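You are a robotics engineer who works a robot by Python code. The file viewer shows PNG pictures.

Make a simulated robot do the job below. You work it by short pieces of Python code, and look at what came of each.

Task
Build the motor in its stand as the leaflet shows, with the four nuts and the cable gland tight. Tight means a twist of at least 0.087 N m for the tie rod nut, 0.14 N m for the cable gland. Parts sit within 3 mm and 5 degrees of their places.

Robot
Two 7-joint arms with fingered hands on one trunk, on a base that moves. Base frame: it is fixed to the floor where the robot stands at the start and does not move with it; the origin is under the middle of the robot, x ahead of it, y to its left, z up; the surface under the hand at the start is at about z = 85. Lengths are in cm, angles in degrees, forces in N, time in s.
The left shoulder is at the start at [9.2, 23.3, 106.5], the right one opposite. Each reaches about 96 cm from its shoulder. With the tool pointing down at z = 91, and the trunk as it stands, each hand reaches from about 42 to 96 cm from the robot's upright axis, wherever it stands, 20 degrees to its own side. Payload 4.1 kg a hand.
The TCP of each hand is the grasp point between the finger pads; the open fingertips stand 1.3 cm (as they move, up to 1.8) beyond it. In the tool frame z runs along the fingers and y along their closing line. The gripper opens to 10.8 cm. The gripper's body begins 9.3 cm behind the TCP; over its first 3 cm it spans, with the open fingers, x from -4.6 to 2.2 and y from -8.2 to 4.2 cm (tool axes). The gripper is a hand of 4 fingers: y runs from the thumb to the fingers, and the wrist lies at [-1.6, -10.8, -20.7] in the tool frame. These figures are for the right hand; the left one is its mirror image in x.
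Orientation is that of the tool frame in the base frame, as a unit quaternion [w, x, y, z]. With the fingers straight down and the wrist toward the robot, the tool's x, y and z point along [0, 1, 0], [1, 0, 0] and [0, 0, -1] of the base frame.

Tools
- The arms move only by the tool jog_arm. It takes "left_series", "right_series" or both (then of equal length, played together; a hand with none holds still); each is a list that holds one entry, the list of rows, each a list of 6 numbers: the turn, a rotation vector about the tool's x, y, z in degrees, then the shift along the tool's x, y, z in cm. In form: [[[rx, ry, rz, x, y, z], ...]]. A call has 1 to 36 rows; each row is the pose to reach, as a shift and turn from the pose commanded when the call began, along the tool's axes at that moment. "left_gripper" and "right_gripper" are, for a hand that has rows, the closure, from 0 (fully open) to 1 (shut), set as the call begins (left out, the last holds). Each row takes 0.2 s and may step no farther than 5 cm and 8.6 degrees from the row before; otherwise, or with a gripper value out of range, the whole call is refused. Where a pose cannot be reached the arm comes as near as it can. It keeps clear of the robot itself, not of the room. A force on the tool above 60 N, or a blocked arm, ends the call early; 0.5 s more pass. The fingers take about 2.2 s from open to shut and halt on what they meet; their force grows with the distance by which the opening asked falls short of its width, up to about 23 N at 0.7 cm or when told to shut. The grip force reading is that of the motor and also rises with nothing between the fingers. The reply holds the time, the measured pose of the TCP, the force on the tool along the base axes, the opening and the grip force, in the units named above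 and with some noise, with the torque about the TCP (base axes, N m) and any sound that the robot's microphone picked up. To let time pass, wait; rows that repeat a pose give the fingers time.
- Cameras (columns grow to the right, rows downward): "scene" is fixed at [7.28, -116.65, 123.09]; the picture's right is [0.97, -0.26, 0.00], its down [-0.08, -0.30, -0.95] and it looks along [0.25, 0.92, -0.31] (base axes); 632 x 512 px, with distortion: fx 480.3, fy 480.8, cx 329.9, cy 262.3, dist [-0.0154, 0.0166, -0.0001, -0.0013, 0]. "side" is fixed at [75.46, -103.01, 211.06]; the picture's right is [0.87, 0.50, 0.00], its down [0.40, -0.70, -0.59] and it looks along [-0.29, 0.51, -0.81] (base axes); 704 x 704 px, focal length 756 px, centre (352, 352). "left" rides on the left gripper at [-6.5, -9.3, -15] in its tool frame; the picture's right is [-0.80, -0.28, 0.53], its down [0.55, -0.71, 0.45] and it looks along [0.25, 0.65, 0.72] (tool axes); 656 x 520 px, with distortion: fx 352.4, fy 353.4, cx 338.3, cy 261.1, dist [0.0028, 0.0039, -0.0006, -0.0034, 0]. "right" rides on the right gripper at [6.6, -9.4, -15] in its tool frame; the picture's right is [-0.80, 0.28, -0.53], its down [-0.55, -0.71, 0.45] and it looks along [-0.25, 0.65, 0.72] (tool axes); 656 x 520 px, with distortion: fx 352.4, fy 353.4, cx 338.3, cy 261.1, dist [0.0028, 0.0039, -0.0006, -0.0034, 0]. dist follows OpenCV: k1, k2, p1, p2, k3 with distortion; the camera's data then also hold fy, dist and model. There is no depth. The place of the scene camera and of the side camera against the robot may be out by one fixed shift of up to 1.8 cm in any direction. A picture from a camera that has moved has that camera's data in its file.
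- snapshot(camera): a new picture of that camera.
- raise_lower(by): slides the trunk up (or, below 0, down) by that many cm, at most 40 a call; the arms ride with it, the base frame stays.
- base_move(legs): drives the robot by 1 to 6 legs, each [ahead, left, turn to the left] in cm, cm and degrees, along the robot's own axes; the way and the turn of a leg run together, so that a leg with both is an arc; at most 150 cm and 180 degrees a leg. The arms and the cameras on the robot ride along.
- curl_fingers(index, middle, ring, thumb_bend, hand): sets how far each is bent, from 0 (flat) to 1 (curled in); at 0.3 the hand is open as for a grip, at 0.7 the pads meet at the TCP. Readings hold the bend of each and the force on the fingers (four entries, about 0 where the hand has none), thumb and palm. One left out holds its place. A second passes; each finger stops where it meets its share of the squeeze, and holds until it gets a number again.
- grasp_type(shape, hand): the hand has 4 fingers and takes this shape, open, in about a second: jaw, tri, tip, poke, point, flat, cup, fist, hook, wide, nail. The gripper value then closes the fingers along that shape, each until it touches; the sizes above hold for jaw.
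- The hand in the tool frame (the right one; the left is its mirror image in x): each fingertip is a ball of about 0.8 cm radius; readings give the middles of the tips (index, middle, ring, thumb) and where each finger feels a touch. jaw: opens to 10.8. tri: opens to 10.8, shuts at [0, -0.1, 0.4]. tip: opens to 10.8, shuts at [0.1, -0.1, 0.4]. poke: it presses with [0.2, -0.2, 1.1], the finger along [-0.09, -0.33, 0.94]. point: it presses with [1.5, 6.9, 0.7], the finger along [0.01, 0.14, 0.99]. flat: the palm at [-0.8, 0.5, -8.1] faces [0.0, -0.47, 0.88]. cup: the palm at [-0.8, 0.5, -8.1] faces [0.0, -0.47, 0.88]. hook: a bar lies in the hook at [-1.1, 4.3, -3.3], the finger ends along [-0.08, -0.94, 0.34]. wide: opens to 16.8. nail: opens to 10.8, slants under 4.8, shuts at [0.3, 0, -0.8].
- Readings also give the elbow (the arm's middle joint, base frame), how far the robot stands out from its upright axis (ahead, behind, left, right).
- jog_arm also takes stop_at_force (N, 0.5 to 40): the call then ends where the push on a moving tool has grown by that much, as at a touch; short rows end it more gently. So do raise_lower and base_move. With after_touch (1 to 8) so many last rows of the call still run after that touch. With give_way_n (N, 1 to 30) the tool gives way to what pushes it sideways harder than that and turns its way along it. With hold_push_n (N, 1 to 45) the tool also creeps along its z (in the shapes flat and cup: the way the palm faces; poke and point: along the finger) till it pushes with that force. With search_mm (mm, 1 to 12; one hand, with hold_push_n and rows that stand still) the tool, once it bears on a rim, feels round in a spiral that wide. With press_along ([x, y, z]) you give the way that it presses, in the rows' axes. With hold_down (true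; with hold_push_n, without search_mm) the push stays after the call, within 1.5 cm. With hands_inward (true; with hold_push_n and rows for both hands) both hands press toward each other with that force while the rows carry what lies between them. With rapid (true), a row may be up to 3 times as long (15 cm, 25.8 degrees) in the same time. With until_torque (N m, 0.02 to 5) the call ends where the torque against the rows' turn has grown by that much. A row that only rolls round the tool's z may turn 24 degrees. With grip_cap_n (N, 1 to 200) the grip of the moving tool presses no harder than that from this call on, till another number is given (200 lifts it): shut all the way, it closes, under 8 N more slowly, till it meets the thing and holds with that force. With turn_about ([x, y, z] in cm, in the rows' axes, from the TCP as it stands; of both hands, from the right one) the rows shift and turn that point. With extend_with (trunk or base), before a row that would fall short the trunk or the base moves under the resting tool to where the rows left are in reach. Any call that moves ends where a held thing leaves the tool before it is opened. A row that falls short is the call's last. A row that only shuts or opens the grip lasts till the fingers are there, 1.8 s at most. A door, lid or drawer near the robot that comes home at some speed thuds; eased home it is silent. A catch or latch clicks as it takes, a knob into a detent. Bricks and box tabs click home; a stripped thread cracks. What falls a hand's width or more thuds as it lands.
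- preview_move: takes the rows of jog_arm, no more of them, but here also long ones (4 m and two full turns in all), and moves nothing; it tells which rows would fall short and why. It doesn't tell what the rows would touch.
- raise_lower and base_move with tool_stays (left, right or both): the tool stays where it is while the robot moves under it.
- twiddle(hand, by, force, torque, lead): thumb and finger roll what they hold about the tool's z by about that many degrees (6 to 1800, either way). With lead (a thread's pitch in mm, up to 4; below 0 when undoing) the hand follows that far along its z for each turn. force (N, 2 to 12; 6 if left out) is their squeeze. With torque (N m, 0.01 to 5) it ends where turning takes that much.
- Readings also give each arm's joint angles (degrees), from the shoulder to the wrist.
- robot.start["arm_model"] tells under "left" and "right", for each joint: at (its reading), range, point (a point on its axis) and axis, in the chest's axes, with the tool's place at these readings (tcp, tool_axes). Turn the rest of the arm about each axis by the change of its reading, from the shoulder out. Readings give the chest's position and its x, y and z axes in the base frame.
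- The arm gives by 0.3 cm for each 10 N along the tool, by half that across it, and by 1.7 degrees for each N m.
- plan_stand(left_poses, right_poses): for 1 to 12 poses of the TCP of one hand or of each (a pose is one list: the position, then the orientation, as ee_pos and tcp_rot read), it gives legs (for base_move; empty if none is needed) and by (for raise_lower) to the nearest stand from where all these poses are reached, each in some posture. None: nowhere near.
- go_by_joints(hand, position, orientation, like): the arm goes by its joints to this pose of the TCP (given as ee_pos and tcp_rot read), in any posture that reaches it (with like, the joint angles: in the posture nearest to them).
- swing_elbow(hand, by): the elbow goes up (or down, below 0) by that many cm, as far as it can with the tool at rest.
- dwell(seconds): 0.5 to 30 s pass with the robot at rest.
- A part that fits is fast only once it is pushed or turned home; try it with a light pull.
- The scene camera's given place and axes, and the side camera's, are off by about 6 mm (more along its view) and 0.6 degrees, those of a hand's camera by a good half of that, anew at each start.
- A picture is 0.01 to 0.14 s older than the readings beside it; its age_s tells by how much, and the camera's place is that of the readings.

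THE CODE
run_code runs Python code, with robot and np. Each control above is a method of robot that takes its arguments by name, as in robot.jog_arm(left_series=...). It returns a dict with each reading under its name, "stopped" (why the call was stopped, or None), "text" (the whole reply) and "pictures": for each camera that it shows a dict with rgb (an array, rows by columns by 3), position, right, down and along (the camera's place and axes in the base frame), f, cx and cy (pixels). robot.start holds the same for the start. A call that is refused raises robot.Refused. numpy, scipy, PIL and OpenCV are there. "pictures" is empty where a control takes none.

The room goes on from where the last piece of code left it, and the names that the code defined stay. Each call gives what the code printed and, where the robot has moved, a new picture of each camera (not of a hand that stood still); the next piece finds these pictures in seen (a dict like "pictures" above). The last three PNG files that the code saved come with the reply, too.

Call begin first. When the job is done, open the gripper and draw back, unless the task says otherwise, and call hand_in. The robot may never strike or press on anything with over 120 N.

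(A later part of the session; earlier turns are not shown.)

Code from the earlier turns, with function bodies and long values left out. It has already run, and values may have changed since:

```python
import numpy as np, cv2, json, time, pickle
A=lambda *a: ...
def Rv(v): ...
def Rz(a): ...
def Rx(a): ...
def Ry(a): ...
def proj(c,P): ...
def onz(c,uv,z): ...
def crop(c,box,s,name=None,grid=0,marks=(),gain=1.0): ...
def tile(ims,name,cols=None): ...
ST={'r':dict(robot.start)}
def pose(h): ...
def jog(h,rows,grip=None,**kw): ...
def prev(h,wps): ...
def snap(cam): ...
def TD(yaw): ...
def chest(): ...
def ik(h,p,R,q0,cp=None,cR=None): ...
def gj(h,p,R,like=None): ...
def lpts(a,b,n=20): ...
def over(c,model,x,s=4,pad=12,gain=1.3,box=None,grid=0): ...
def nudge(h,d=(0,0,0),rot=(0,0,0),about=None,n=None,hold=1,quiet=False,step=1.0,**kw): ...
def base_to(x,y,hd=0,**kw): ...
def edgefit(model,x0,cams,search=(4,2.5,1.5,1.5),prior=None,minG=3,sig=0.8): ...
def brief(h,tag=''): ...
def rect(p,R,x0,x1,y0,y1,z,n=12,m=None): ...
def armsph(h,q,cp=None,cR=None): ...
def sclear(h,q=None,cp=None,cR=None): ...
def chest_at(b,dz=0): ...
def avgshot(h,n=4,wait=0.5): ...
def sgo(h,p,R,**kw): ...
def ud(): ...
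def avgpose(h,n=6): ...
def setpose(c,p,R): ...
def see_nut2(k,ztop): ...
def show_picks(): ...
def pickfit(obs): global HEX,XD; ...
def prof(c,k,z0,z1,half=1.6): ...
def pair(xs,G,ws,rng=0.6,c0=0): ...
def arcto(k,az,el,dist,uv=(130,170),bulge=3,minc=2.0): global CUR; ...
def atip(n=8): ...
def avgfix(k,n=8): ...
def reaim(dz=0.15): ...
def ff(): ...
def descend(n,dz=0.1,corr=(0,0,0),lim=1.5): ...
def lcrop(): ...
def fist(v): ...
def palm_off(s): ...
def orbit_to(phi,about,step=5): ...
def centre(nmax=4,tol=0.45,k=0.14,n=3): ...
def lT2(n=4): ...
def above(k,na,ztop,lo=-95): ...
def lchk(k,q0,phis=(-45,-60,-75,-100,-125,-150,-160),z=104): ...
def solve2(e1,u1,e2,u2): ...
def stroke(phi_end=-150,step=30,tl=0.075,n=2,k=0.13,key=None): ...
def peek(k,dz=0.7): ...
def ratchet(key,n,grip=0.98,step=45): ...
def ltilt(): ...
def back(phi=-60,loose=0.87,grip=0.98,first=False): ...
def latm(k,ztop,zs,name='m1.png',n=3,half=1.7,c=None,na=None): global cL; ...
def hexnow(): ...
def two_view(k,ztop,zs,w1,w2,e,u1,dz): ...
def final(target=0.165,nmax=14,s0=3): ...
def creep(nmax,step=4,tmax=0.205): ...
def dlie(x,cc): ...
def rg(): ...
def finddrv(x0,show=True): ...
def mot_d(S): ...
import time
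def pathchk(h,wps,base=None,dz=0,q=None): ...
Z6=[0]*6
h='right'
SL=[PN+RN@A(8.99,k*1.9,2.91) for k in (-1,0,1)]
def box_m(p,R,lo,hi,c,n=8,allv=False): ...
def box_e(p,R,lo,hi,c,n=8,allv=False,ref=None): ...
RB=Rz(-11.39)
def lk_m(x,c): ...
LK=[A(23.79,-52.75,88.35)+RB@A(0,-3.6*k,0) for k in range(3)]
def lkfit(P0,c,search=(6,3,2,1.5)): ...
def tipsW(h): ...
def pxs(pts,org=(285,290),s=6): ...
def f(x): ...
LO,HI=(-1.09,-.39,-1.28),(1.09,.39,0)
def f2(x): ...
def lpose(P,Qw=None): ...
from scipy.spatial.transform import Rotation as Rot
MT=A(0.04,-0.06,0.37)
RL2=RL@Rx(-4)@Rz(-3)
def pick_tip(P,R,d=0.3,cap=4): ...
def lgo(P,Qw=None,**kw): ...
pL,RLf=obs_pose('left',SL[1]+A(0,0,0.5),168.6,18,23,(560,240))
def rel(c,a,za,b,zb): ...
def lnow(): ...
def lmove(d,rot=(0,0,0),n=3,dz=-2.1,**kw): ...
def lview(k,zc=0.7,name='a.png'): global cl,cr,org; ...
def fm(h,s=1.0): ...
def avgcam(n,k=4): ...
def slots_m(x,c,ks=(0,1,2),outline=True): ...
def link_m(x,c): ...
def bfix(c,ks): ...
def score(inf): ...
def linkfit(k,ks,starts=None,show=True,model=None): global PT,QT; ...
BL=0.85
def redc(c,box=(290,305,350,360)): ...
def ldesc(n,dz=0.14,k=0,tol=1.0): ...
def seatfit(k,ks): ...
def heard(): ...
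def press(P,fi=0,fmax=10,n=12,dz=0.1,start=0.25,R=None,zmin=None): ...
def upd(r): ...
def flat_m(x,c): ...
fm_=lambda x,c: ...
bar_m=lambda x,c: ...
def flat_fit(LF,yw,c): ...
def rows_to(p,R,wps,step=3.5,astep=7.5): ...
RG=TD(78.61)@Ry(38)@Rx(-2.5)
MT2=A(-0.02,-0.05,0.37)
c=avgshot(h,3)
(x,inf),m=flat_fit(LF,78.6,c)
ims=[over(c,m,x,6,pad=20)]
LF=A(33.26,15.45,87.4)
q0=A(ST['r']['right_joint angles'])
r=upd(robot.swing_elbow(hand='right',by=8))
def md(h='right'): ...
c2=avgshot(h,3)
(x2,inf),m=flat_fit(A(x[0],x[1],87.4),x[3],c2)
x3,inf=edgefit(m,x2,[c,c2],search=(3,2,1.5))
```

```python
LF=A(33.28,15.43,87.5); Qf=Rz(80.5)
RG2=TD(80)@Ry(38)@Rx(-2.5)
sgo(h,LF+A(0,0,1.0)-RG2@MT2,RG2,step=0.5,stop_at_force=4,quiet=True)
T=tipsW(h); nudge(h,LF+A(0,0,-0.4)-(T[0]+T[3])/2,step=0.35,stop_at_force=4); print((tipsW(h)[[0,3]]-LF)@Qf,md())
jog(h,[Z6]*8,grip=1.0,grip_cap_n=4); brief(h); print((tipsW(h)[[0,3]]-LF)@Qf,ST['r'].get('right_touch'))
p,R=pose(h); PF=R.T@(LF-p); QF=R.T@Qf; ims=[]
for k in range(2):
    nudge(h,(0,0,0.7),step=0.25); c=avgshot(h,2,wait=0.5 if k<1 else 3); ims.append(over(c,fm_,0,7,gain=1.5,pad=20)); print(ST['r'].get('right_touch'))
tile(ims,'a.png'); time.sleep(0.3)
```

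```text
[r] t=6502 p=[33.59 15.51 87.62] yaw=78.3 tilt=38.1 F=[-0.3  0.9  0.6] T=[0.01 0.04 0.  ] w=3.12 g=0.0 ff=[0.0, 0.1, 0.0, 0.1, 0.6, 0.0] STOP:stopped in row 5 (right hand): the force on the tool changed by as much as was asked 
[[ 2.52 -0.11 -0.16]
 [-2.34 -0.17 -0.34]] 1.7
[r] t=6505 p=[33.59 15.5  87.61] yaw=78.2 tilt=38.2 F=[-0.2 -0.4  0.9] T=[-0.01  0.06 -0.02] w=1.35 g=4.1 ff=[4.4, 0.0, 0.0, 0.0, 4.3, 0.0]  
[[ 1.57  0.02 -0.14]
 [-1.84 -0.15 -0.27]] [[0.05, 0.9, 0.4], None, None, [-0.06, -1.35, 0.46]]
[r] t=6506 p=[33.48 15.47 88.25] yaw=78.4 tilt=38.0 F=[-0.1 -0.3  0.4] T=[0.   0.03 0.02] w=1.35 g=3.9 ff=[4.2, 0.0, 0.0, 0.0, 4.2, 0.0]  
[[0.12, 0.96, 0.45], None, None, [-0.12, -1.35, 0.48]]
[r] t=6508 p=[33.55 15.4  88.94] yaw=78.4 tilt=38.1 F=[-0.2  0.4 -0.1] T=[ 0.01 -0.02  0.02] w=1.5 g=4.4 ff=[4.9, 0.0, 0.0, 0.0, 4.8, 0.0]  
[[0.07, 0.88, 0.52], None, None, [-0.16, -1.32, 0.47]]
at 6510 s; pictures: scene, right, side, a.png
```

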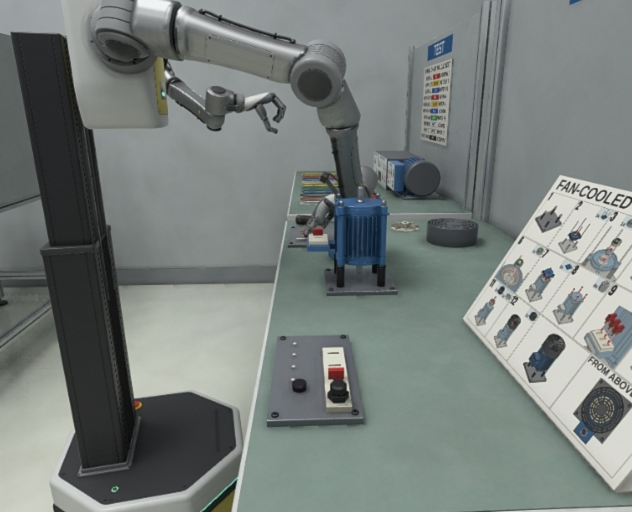

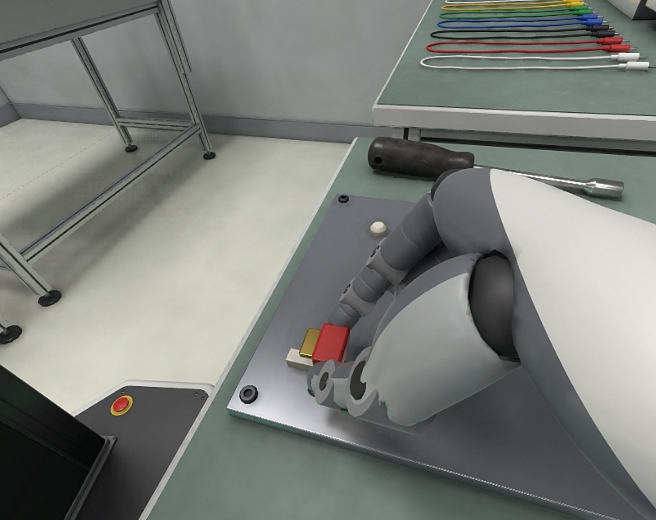

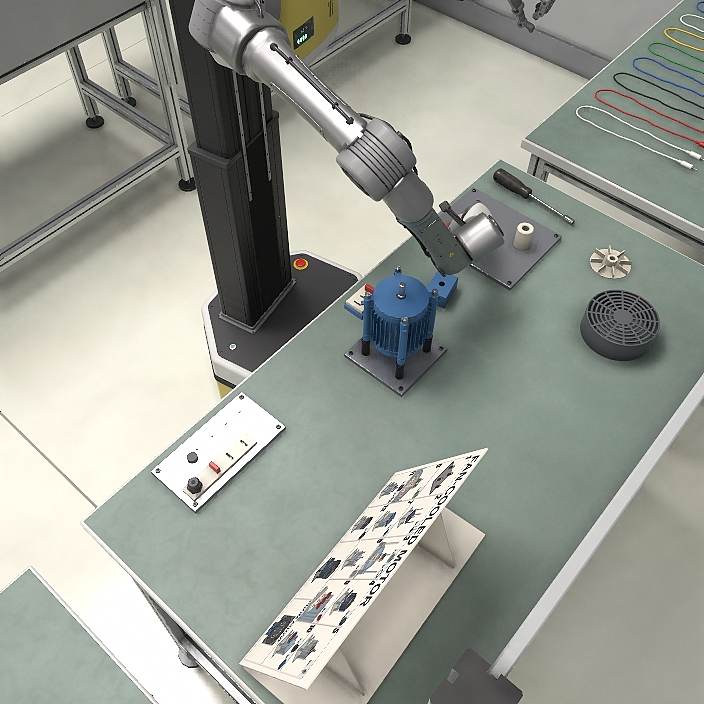

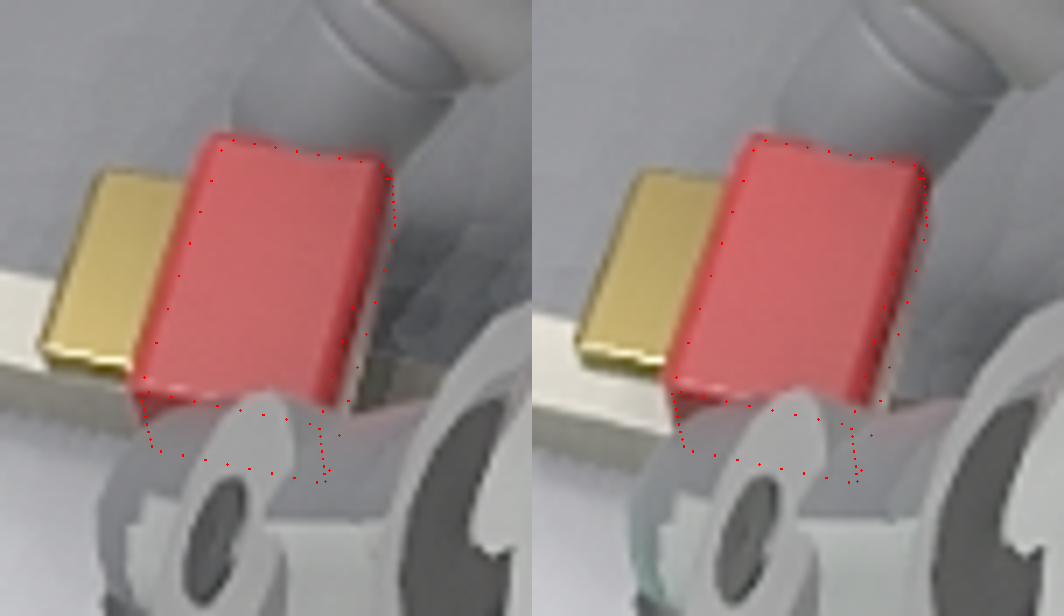

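```python
def chk(): 
    f_=ST['r']['right_finger forces']; print('  ff',f_[0],f_[4],'w',ST['r']['right_gripper_width'],'md',md(),A(ST['r']['right_joint angles']).round()); assert f_[0]>1.5
sgo(h,(33,15,92),TD(70)@Ry(10),step=1.2,astep=6,quiet=True); chk()
sgo(h,(29,3,94),TD(40),step=2,astep=6,quiet=True); chk()
base_to(-27.5,-12,0,tool_stays='right'); chk()
sgo(h,(24,-6,100),TD(40),step=2,astep=6,quiet=True); sgo(h,(23,-20,100),TD(40),step=2.5,quiet=True); sgo(h,(24,-38,94),TD(30),step=2.5,quiet=True); chk()
base_to(-30,-29,0,tool_stays='right'); chk()
# link frame: x = long axis, z = up (blade down)
QU=np.stack([A(1,0,0),A(0,0,1),A(0,-1,0)],1)   # flat frame -> upright frame axes
QT=QF@QU; PT=PF+QF@A(0,-0.65,-0.4)
pn,Rn=lpose(LK[0]+A(0,0,3)); print(np.degrees(np.arctan2(Rn[1,1],Rn[0,1])),Rn.round(2)); print(prev(h,[(A(24,-48,94),TD(10)@Ry(-20)),(pn,Rn),(pn-A(0,0,3),Rn)])[:300])
```

```text
ff 4.6 4.6 w 1.36 md 7.6 [  79.   43. -124.  106.    0.   -6.   88.]
  ff 4.6 4.6 w 1.36 md 11.2 [  69.   61. -122.  129.  -10.  -43.   97.]
base [-27.57, -11.98, -0.0] None 
  ff 4.6 4.6 w 1.36 md 11.2 [  84.   18. -113.   96.   26.  -43.   96.]
  ff 4.6 4.6 w 1.36 md 20.2 [  65.   73. -116.  119.   -5.  -28.   96.]
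base [-29.65, -29.01, 0.2] None 
  ff 4.6 4.5 w 1.36 md 20.2 [  72.   50. -114.  118.    8.  -47.   99.]
-9.258118420562552 [[ 0.13  0.99 -0.1 ]
 [ 0.6  -0.16 -0.78]
 [-0.79  0.04 -0.62]]
every row is in reach
right fingertips at the last pose, as now bent (base frame): [[25.4, -53.0, 87.7], [24.1, -48.3, 92.3], [23.8, -48.6, 94.3], [22.1, -52.4, 87.8]]
at 6531 s; pictures: scene, right, left, side
```

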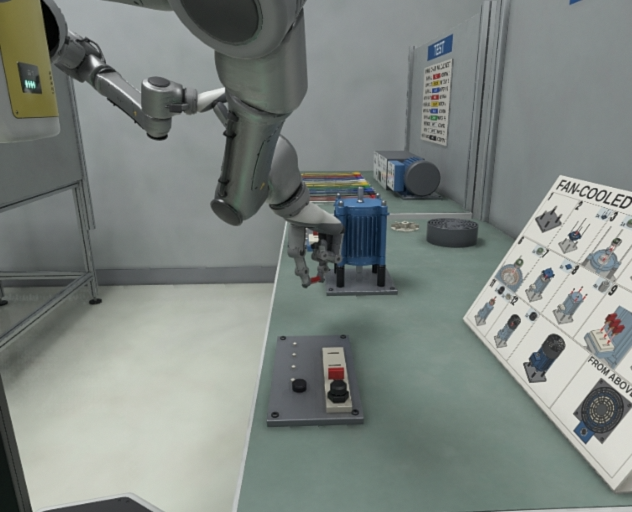

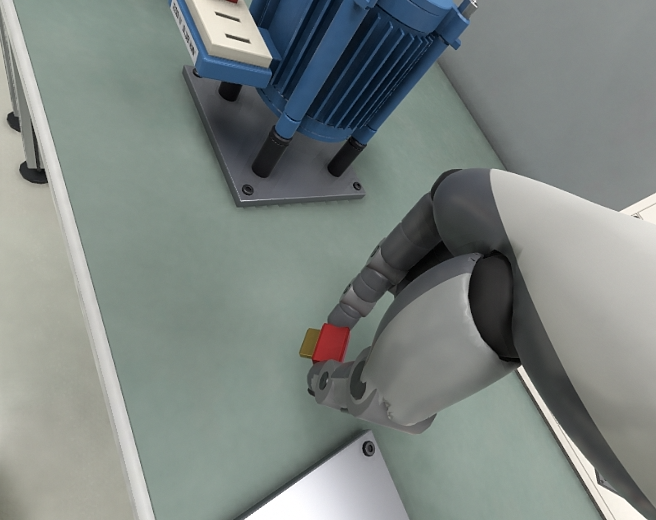

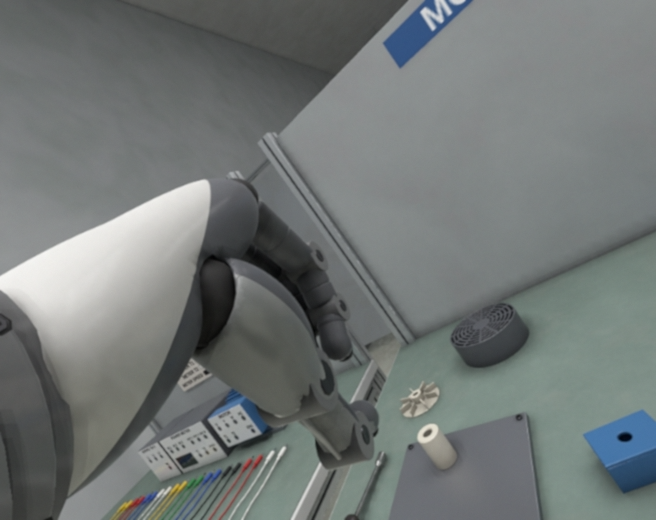

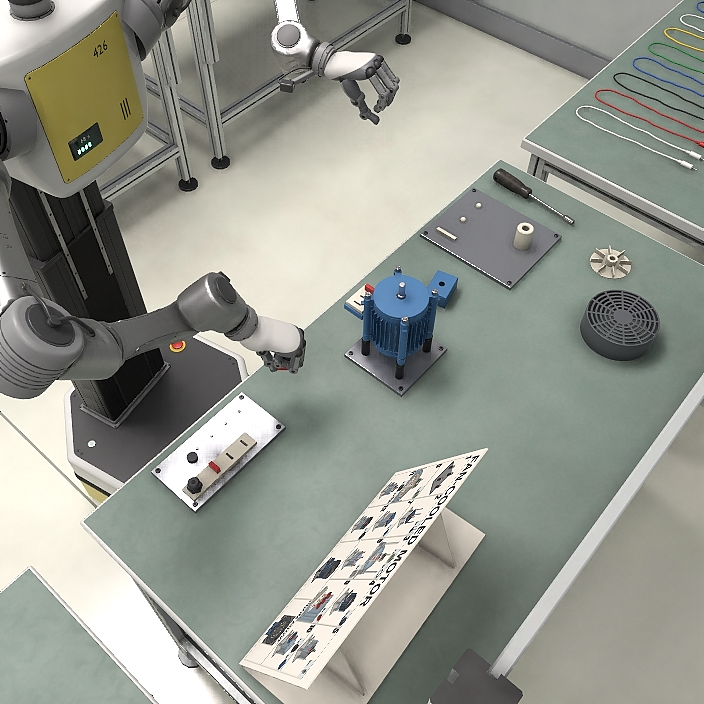

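```python
sgo(h,A(24,-48,94),TD(10)@Ry(-20),step=2,astep=6,quiet=True); chk()
lgo(LK[0]+A(0,0,3.2),step=1.5,astep=5,quiet=True); chk()
lgo(LK[0]+A(0,0,1.7),step=0.5); chk()
RS=[LK[k]-A(0,0,1.29) for k in range(3)]
def rk_m(x,c,ks=(0,1)):
    o=[]
    for k in ks: o+=rect(RS[k]+RB@A(x[:3]),RB,-0.86,0.86,-0.205,0.205,0,8,2)
    return o
def lk2_m(x,c):
    P=x[:3]; Q=RB@Rv(x[3:6]); W=lambda *a:P+Q@A(a); a,b,hh=1.1,0.4,1.3
    return [lpts(W(-a+.1,b,-hh),W(a-.1,b,-hh),8),lpts(W(-a+.3,-b,0),W(a-.1,-b,0),8),lpts(W(a,b,-.1),W(a,b,-hh+.1),6),lpts(W(-a,b,-.1),W(-a,b,-hh+.1),6),
            lpts(W(-.7,.15,-hh-BL),W(.7,.15,-hh-BL),8),lpts(W(.8,.15,-hh-.4),W(.8,.15,-hh-.7),3)]
cr=avgshot(h,3); p,R=cr['tp'],cr['tR']; x0=np.r_[p+R@PT,np.degrees(Rot.from_matrix(RB.T@R@QT).as_rotvec())]
xr,inf=edgefit(rk_m,A(0,0,0),[cr],search=(4,3,2,1.5),prior=[.3,.3,.05]); print(xr.round(2),inf)
cs=avgcam('scene',4)
tile([over(cr,lambda x,c:lk2_m(x,c)+rk_m(xr,c),x0,9,pad=12),crop(cs,(310,320,360,385),11,grid=10,gain=1.2)],'a.png'); time.sleep(0.3)
```

```text
ff 4.5 4.4 w 1.35 md 23.2 [  74.   49. -119.  124.   14.  -78.  104.]
  ff 4.4 4.6 w 1.35 md 14.7 [  71.   29. -120.  106.   39. -110.  104.]
[r] t=6537 p=[ 23.87 -52.14  89.88] yaw=-9.3 tilt=52.2 F=[-0.1 -0.6 -0.8] T=[ 0.03 -0.01 -0.01] w=1.35 g=4.3 ff=[4.4, 0.0, 0.0, 0.1, 4.5, 0.0]  
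  ff 4.4 4.5 w 1.35 md 14.6 [  69.   28. -120.  104.   38. -109.  104.]
[-0.13  0.3  -0.04] used 34/40 med 0.60px in 0.50
at 6537 s; pictures: scene, right, side, a.png
```

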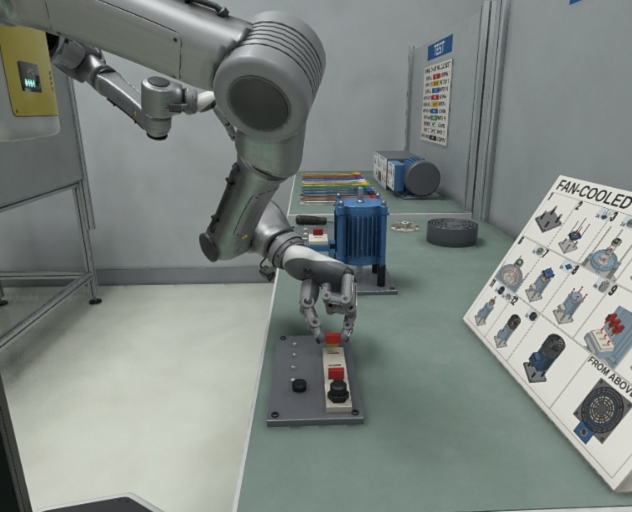

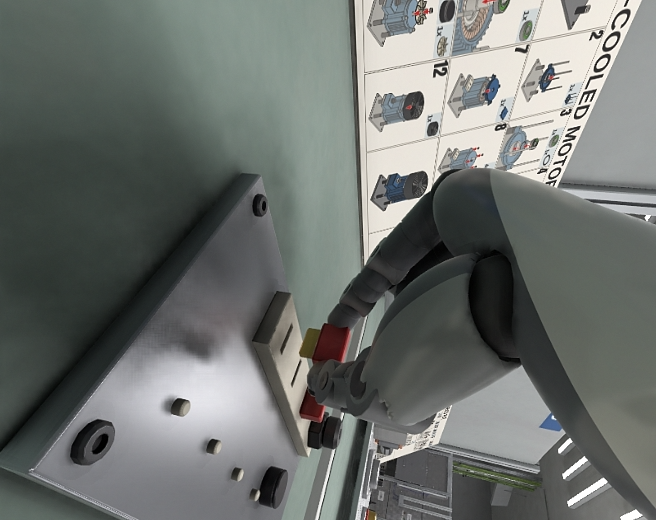

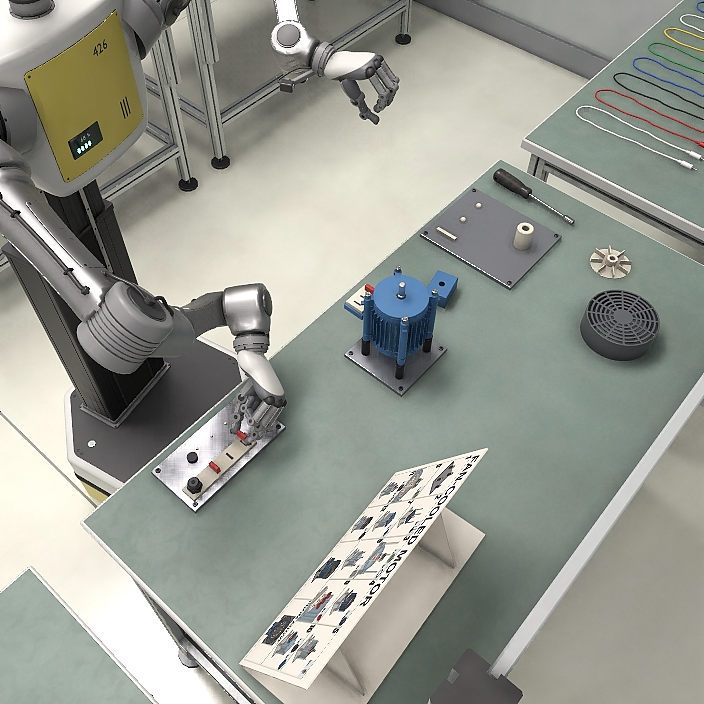

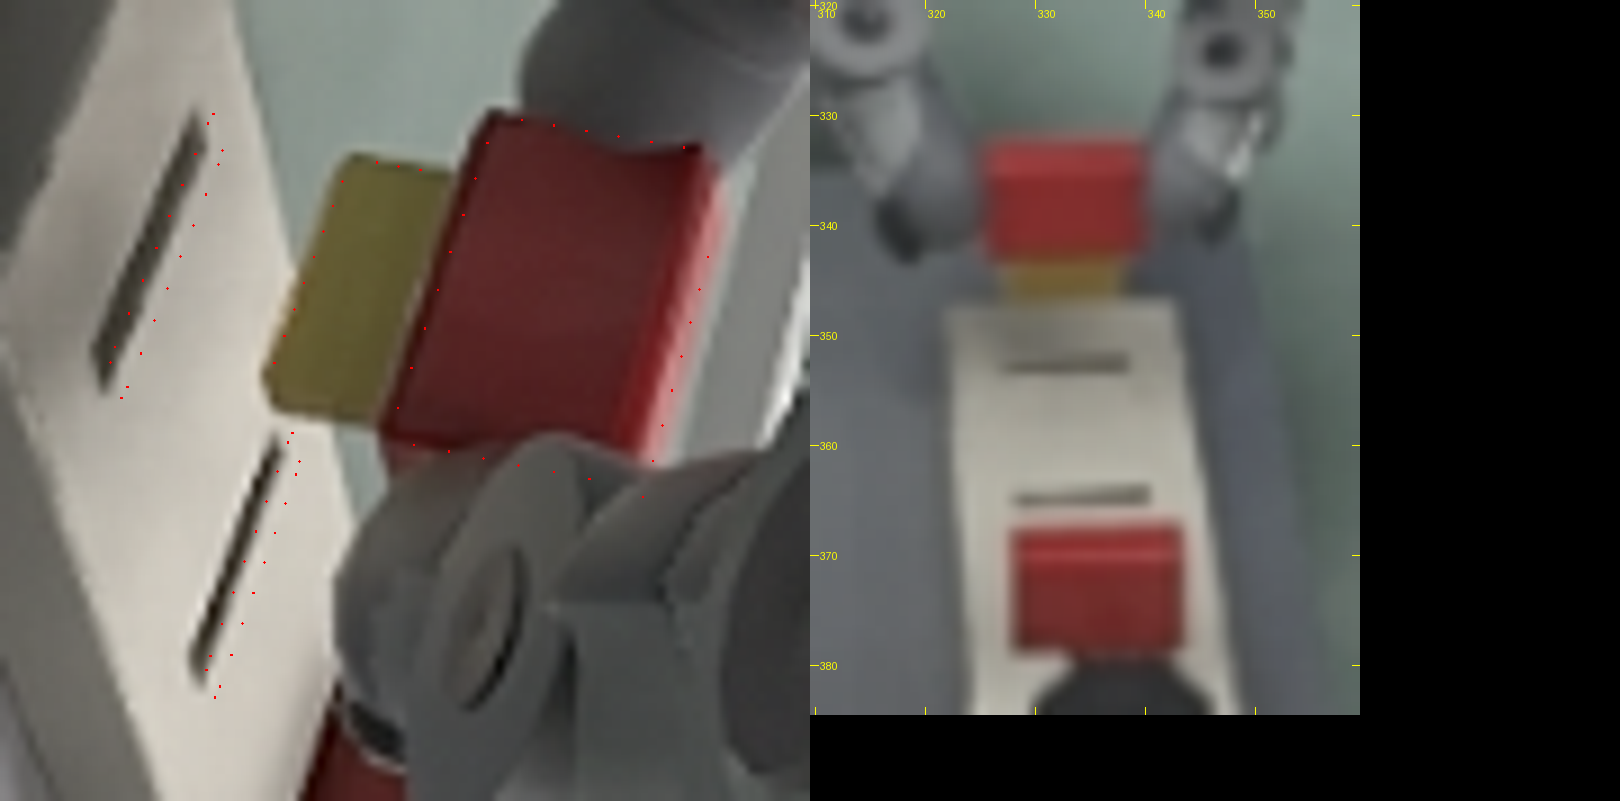

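```python
u=proj(cr,np.vstack([a for a,b in lk2_m(x0,cr)+rk_m(xr,cr)])); org=np.round(u.min(0)-12)
def jac(c,P): return np.stack([(proj(c,P+RB[:,i]*0.1)-proj(c,P))/0.1 for i in range(3)],1)
Jr=jac(cr,RS[0]+A(0,0,0.4)); Js=jac(cs,RS[0]); print(Jr.round(1),Js.round(1))
dr_=(A(304,272)-A(150,252))/9-Jr@A(0,0.13,0); ds_=A(332.6-332.8,347.3-352.6)-Js@A(0,-0.13,0)
Wt=A(1,1,2,2); e=np.linalg.lstsq(np.vstack([Jr,Js])*Wt[:,None],np.r_[dr_,ds_]*Wt,rcond=None); print(e[0].round(2),e[1])
# blade edge direction against slot direction
for nm,a,b,z in (('blade',(345,157),(263,380),RS[0][2]+e[0][2]),('slot',(200,127),(100,373),RS[0][2])):
    d=(onz(cr,pxs([a],org,9)[0],z)-onz(cr,pxs([b],org,9)[0],z))@RB; print(nm,d.round(2))
```

```text
[[  6.1  -2.7  17.9]
 [-15.9 -10.7   3.3]] [[ 6.5 -0.4 -0. ]
 [-0.2 -3.2 -5.8]]
[-0.03  0.01  0.99] [0.01]
blade [1.45 0.02 0.  ]
slot [1.65 0.03 0.  ]
at 6537 s; pictures: none, as the robot has not moved
```

```python
ims=[]
def pic(): c=snap(h); ims.append(crop(c,(270,305,360,385),5,gain=1.3))
nudge(h,RB@A(0.03,0,-0.85),step=0.25); pic()
nudge(h,(0,0,-0.3),step=0.15); pic()
nudge(h,(0,0,-0.3),step=0.15); pic()
tile(ims,'a.png'); time.sleep(0.3)
```

```text
[r] t=6538 p=[ 24.04 -52.15  88.8 ] yaw=-9.3 tilt=52.1 F=[ 0.3 -0.3  0.6] T=[-0.01 -0.03  0.03] w=1.35 g=4.8 ff=[4.4, 0.0, 0.0, 0.0, 4.5, 0.0]  
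[r] t=6539 p=[ 24.1  -52.19  88.44] yaw=-9.3 tilt=52.1 F=[-0.4 -0.4  0.7] T=[ 0.   -0.03  0.01] w=1.56 g=3.9 ff=[4.3, 0.0, 0.0, 0.0, 4.5, 0.0]  
[r] t=6540 p=[ 24.07 -52.11  88.27] yaw=-9.3 tilt=52.1 F=[-0.9 -1.  -0.7] T=[-0.02  0.01 -0.02] w=1.57 g=3.7 ff=[4.4, 0.1, 0.1, 0.0, 4.3, 0.0]
at 6540 s; pictures: scene, right, side, a.png
```

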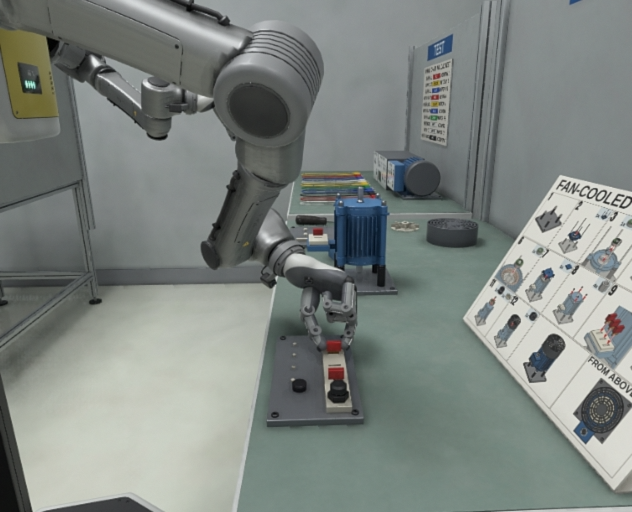

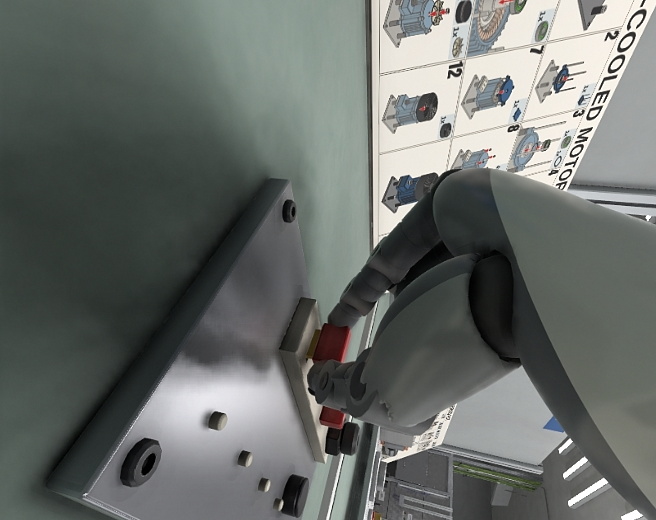

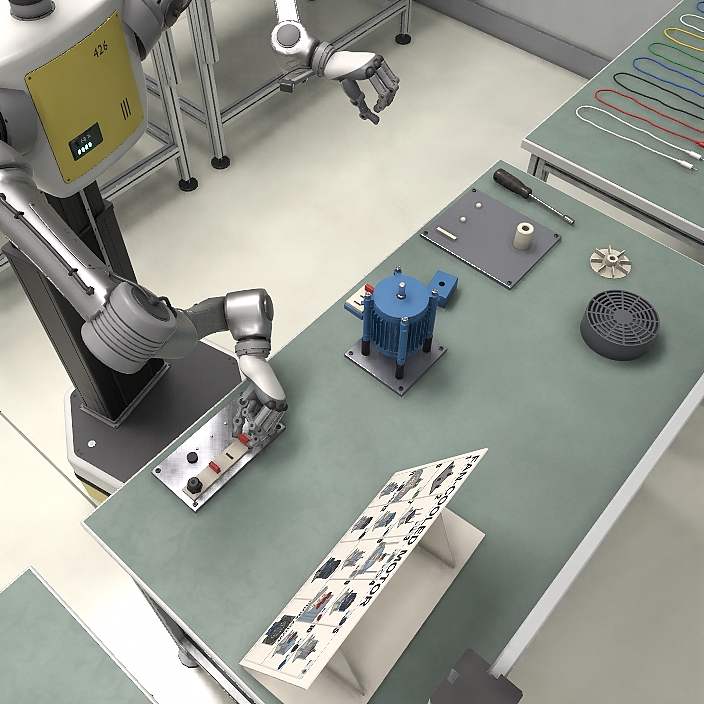

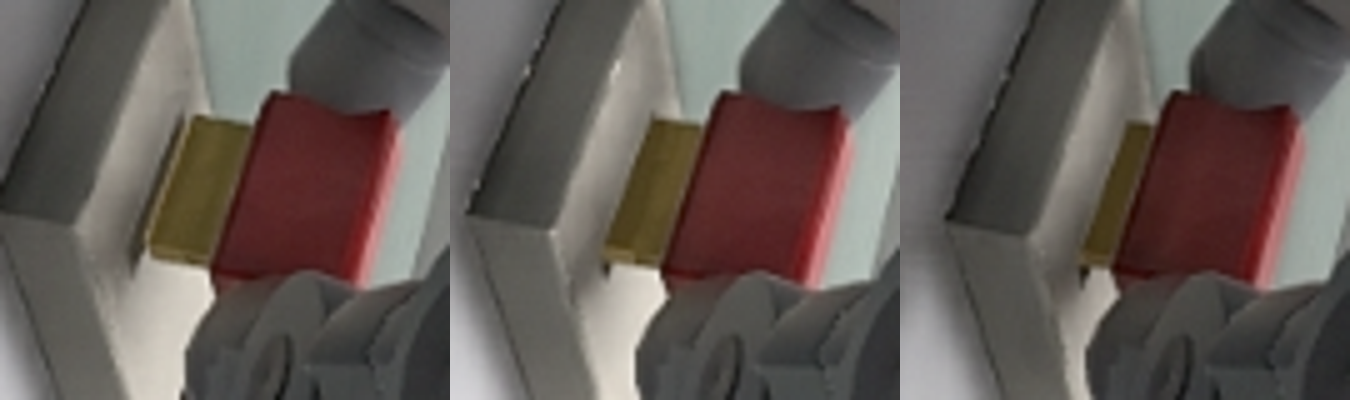

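```python
jog(h,[Z6]*5,grip=0.7); nudge(h,(0,0.5,5),step=1,quiet=True)
sgo(h,A(23,-50,100),TD(20)@Ry(-10),step=2,astep=7,quiet=True); jog(h,[Z6]*3,grip=0.83)
gj(h,(22,-50,103),RL2,like=[20,60,-45,125,50,-45,-25])
def tipmid(n=3):
    T=[]
    for i in range(n): upd(robot.dwell(seconds=0.5)); T.append(tipsW(h)[[0,3]])
    return np.mean(T,0)
def pick2(k,d=0.2,cap=3.5):
    global PT,QT
    sgo(h,LK[k]+A(0,0,2.3)-RL2@MT,RL2,step=1.5,astep=5,quiet=True)
    c=avgshot(h,3); c=setpose(c,*avgpose(h,2)); P,inf=lkfit(LK[k],c); P[2]=88.35; print(P,inf); assert score(inf)>0.7
    sgo(h,P+A(0,0,0.5)-RL2@MT,RL2,step=0.5,quiet=True); T=tipmid(3); nudge(h,P+A(0,0,-d+0.04)+RB@A(0.04,0,0)-T.mean(0),step=0.25,quiet=True)
    jog(h,[Z6]*8,grip=1.0,grip_cap_n=cap); brief(h); print(((tipmid(2)-P)@RB).round(2),ST['r'].get('right_touch'))
    p,R=avgpose(h,2); PT,QT=R.T@(P-p),R.T@RB
    nudge(h,(0,0,1.5),step=0.25); c=avgshot(h,2,wait=1.5)
    return over(c,lambda x,c:box_e(c['tp']+c['tR']@PT,c['tR']@QT,LO,HI,c,allv=True),0,7,gain=1.5,pad=20)
pick2(0).save('a.png'); time.sleep(0.3)
```

```text
[r] t=6550 p=[ 22.05 -50.03 103.02] yaw=83.1 tilt=20.1 F=[-0.1  0.   0.2] T=[-0.01 -0.03  0.  ] w=1.96 g=0.1 ff=[0.0, 0.0, 0.1, 0.0, 0.1, 0.0]  
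  q [25.3, 66.7, -44.7, 132.4, 60.0, -45.9, -25.2] elbow [-8.37, -86.18, 123.5]
[ 23.91 -52.6   88.35] used 48/48 med 0.19px in 0.88
[r] t=6560 p=[ 24.19 -52.53  88.51] yaw=82.5 tilt=20.2 F=[-0.6 -0.3  0.6] T=[-0.02  0.02  0.  ] w=0.29 g=3.1 ff=[3.1, 0.0, 0.0, 0.0, 3.6, 0.1]  
[[ 0.28  1.1  -0.34]
 [ 0.4  -1.06 -0.24]] [[0.11, 0.35, 0.47], None, None, [0.12, -0.47, 0.4]]
[r] t=6564 p=[ 24.15 -52.46  90.  ] yaw=82.5 tilt=20.2 F=[0.6 0.3 0.7] T=[-0.04 -0.02  0.  ] w=0.31 g=3.9 ff=[3.5, 0.1, 0.0, 0.0, 3.4, 0.0]
at 6566 s; pictures: scene, right, side, a.png
```

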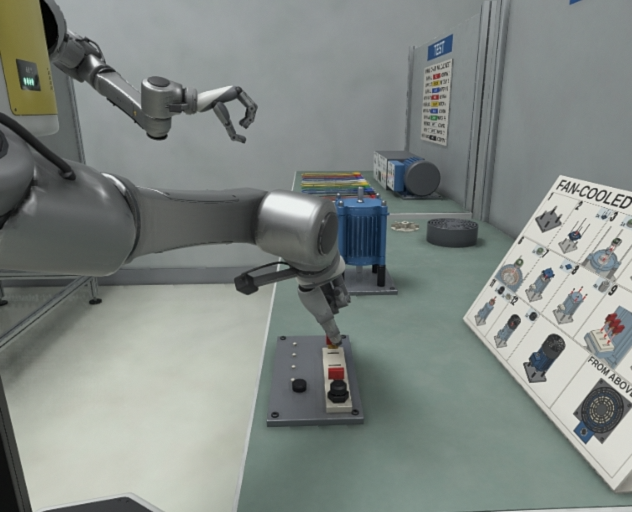

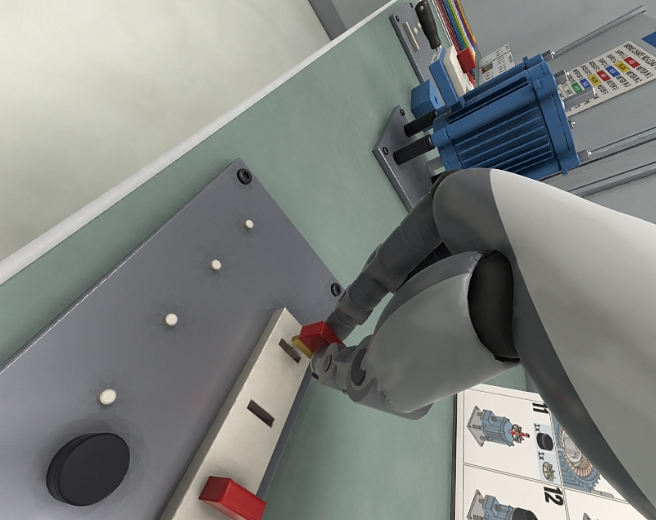

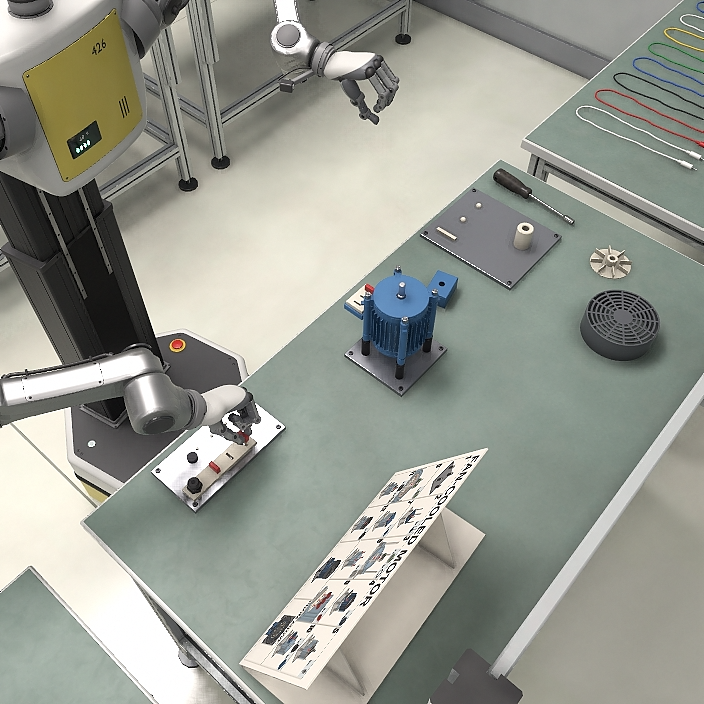

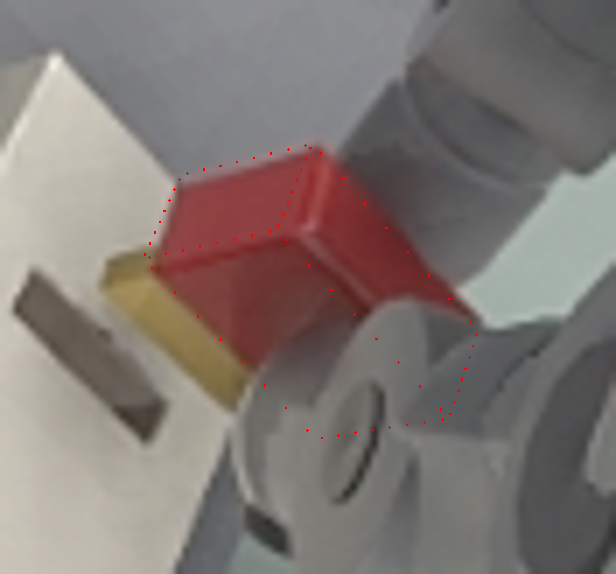

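```python
nudge(h,(0,0,-0.6),step=0.2,quiet=True); nudge(h,(0,0,-0.7),step=0.15); jog(h,[Z6]*4,grip=0.87); 
c=avgshot(h,2); P=A(23.91,-52.6,88.35); print(lkfit(P,c))
for it in range(3):
    T=tipmid(3); e=P+A(0,0,-0.08)+RB@A(-0.03,0,0)-T.mean(0); print((e@RB).round(2))
    if np.abs(e).max()<0.05: break
    nudge(h,e*0.8,n=2,quiet=True)
jog(h,[Z6]*8,grip=1.0,grip_cap_n=3.5); brief(h); print(((tipmid(3)-P)@RB).round(2),ST['r'].get('right_touch'))
p,R=avgpose(h,2); PT,QT=R.T@(P-p),R.T@RB
nudge(h,(0,0,1.5),step=0.25); ims=[]
for w in (0.5,4):
    c=avgshot(h,2,wait=w); ims.append(over(c,lambda x,c:box_e(c['tp']+c['tR']@PT,c['tR']@QT,LO,HI,c,allv=True),0,7,gain=1.5,pad=20)); print(redc(c))
tile(ims,'a.png'); time.sleep(0.3)
```

```text
[r] t=6569 p=[ 24.11 -52.39  88.74] yaw=82.5 tilt=20.2 F=[-0.7 -0.7  0.2] T=[-0.01  0.    0.  ] w=0.33 g=3.5 ff=[3.3, 0.0, 0.0, 0.0, 3.7, 0.0]  
(array([ 23.8 , -52.74,  88.39]), 'used 42/48 med 0.14px in 0.86')
[-0.26 -0.28 -0.1 ]
[-0.08  0.08  0.12]
[-0.1  -0.1  -0.02]
[r] t=6580 p=[ 23.54 -52.69  88.79] yaw=82.4 tilt=20.3 F=[0.5 0.7 2. ] T=[ 0.03 -0.01  0.  ] w=0.32 g=2.6 ff=[3.6, 0.0, 0.0, 0.0, 3.2, 0.0]  
[[-0.43  0.66 -0.07]
 [-0.2  -1.34  0.09]] [[0.18, 0.23, 0.48], None, None, [0.04, -0.59, 0.47]]
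[r] t=6584 p=[ 23.71 -52.72  90.25] yaw=82.4 tilt=20.3 F=[-0.4  0.7  0.7] T=[-0.05  0.    0.  ] w=0.29 g=3.8 ff=[3.2, 0.0, 0.0, 0.1, 3.0, 0.0]  
[25.08 35.01 19.13]
[25.1 35.  19.1]
at 6589 s; pictures: scene, right, side, a.png
```

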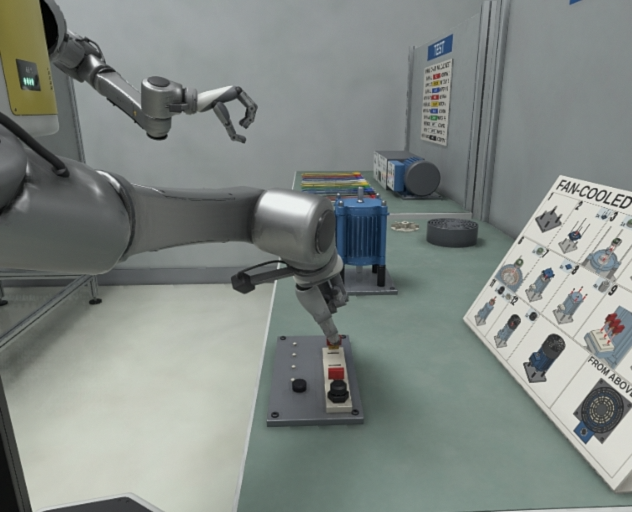

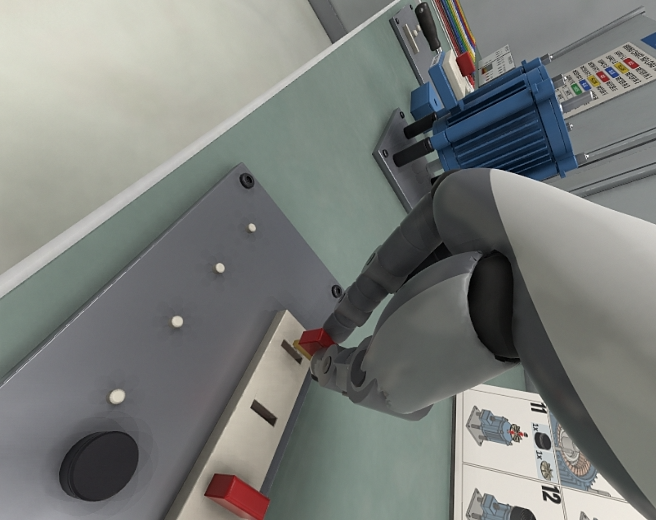

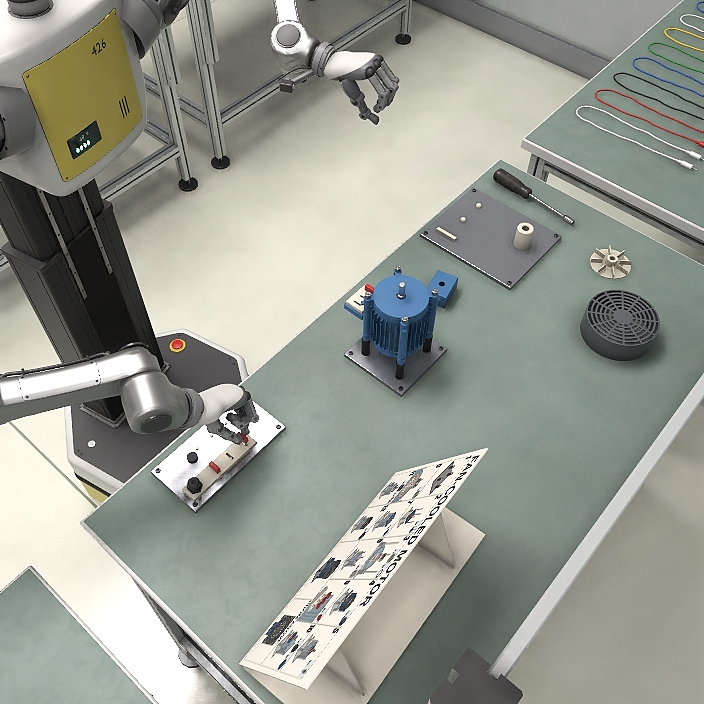

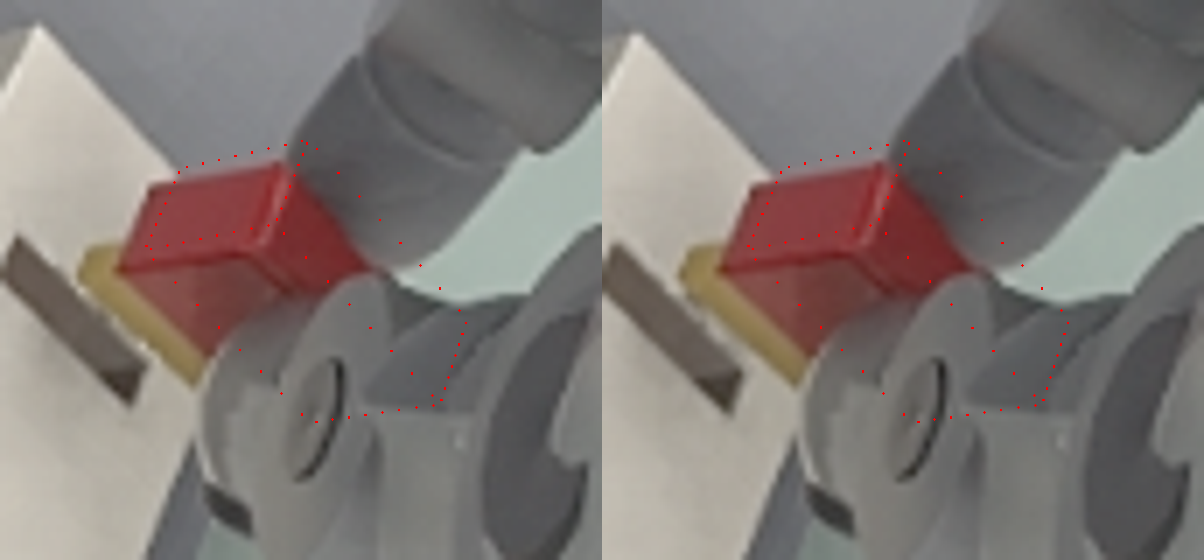

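```python
r0=redc(c)
sgo('left',pL+A(-3,5,3),RLf,step=2.5,quiet=True); upd(robot.dwell(seconds=6))
c=avgshot(h,3); print('creep',redc(c)-r0)
T=A(ST['r']['right_fingertips']); Mg=c['tp']+c['tR']@((T[0]+T[3])/2)
def m1(x,c):
    Q=RB@Rv(x[2:5]); P=Mg+Q@A(x[0],0,x[1]); return link_m(np.r_[P,x[2:5]],c)
x,inf=max((edgefit(m1,A(a,b,0,0,0),[c],search=(3,2,1.5,1.2),prior=[1,1,3,3,3]) for a in (0,0.2) for b in (0,0.15,0.3)),key=lambda b:score(b[1])); print('x off, d',x.round(2),inf)
Q=RB@Rv(x[2:5]); PT=c['tR'].T@(Mg+Q@A(x[0],0,x[1])-c['tp']); QT=c['tR'].T@Q
assert np.hypot(*(redc(c)-r0)[:2])<0.25
lgo(A(23.5,-51,94),step=1.5,quiet=True); lgo(A(24,-35,100.5),step=2.5,quiet=True); lgo(SL[1]+A(-3,0.5,4.8),step=2.5,quiet=True); lgo(SL[1]+A(-0.5,0.1,3.6),step=0.8,quiet=True)
sgo('left',pL,RLf,step=1.5,quiet=True); lgo(SL[1]+A(0,0,2.8),step=0.3); print(ST['r']['right_joint angles'])
lview(1,1.0); print('creep',redc(cr)-r0)
x,tp=linkfit(1,(1,2),[(a,b,c_) for a in (0,0.2,-0.2) for b in (0,-0.2,0.2) for c_ in (0,-0.2)])
```

```text
creep [-0.01  0.02  0.02]
x off, d [ 0.18 -0.02  3.89 -0.1   0.78] used 40/44 med 0.18px in 0.88
[r] t=6608 p=[ 29.21 -17.51  98.88] yaw=81.8 tilt=19.6 F=[-0.8  0.4 -0.4] T=[0.   0.   0.02] w=0.29 g=3.9 ff=[3.1, 0.1, 0.0, 0.0, 2.9, 0.1]  
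[46.1, 16.2, -60.7, 101.1, 33.5, -65.3, -7.6]
creep [ -0.66 -11.78  14.52]
board L [-0.    0.05  0.05] used 72/76 med 0.21px in 0.89 | R [-0.01  0.01 -0.03] used 68/76 med 0.17px in 0.88
blade tip centre [ 0.05 -0.22  0.59] rot [ 0.7 -1.2  0.8] used 57/72 med 0.14px in 0.86
at 6609 s; pictures: scene, right, left, side, a.png, b.png
```

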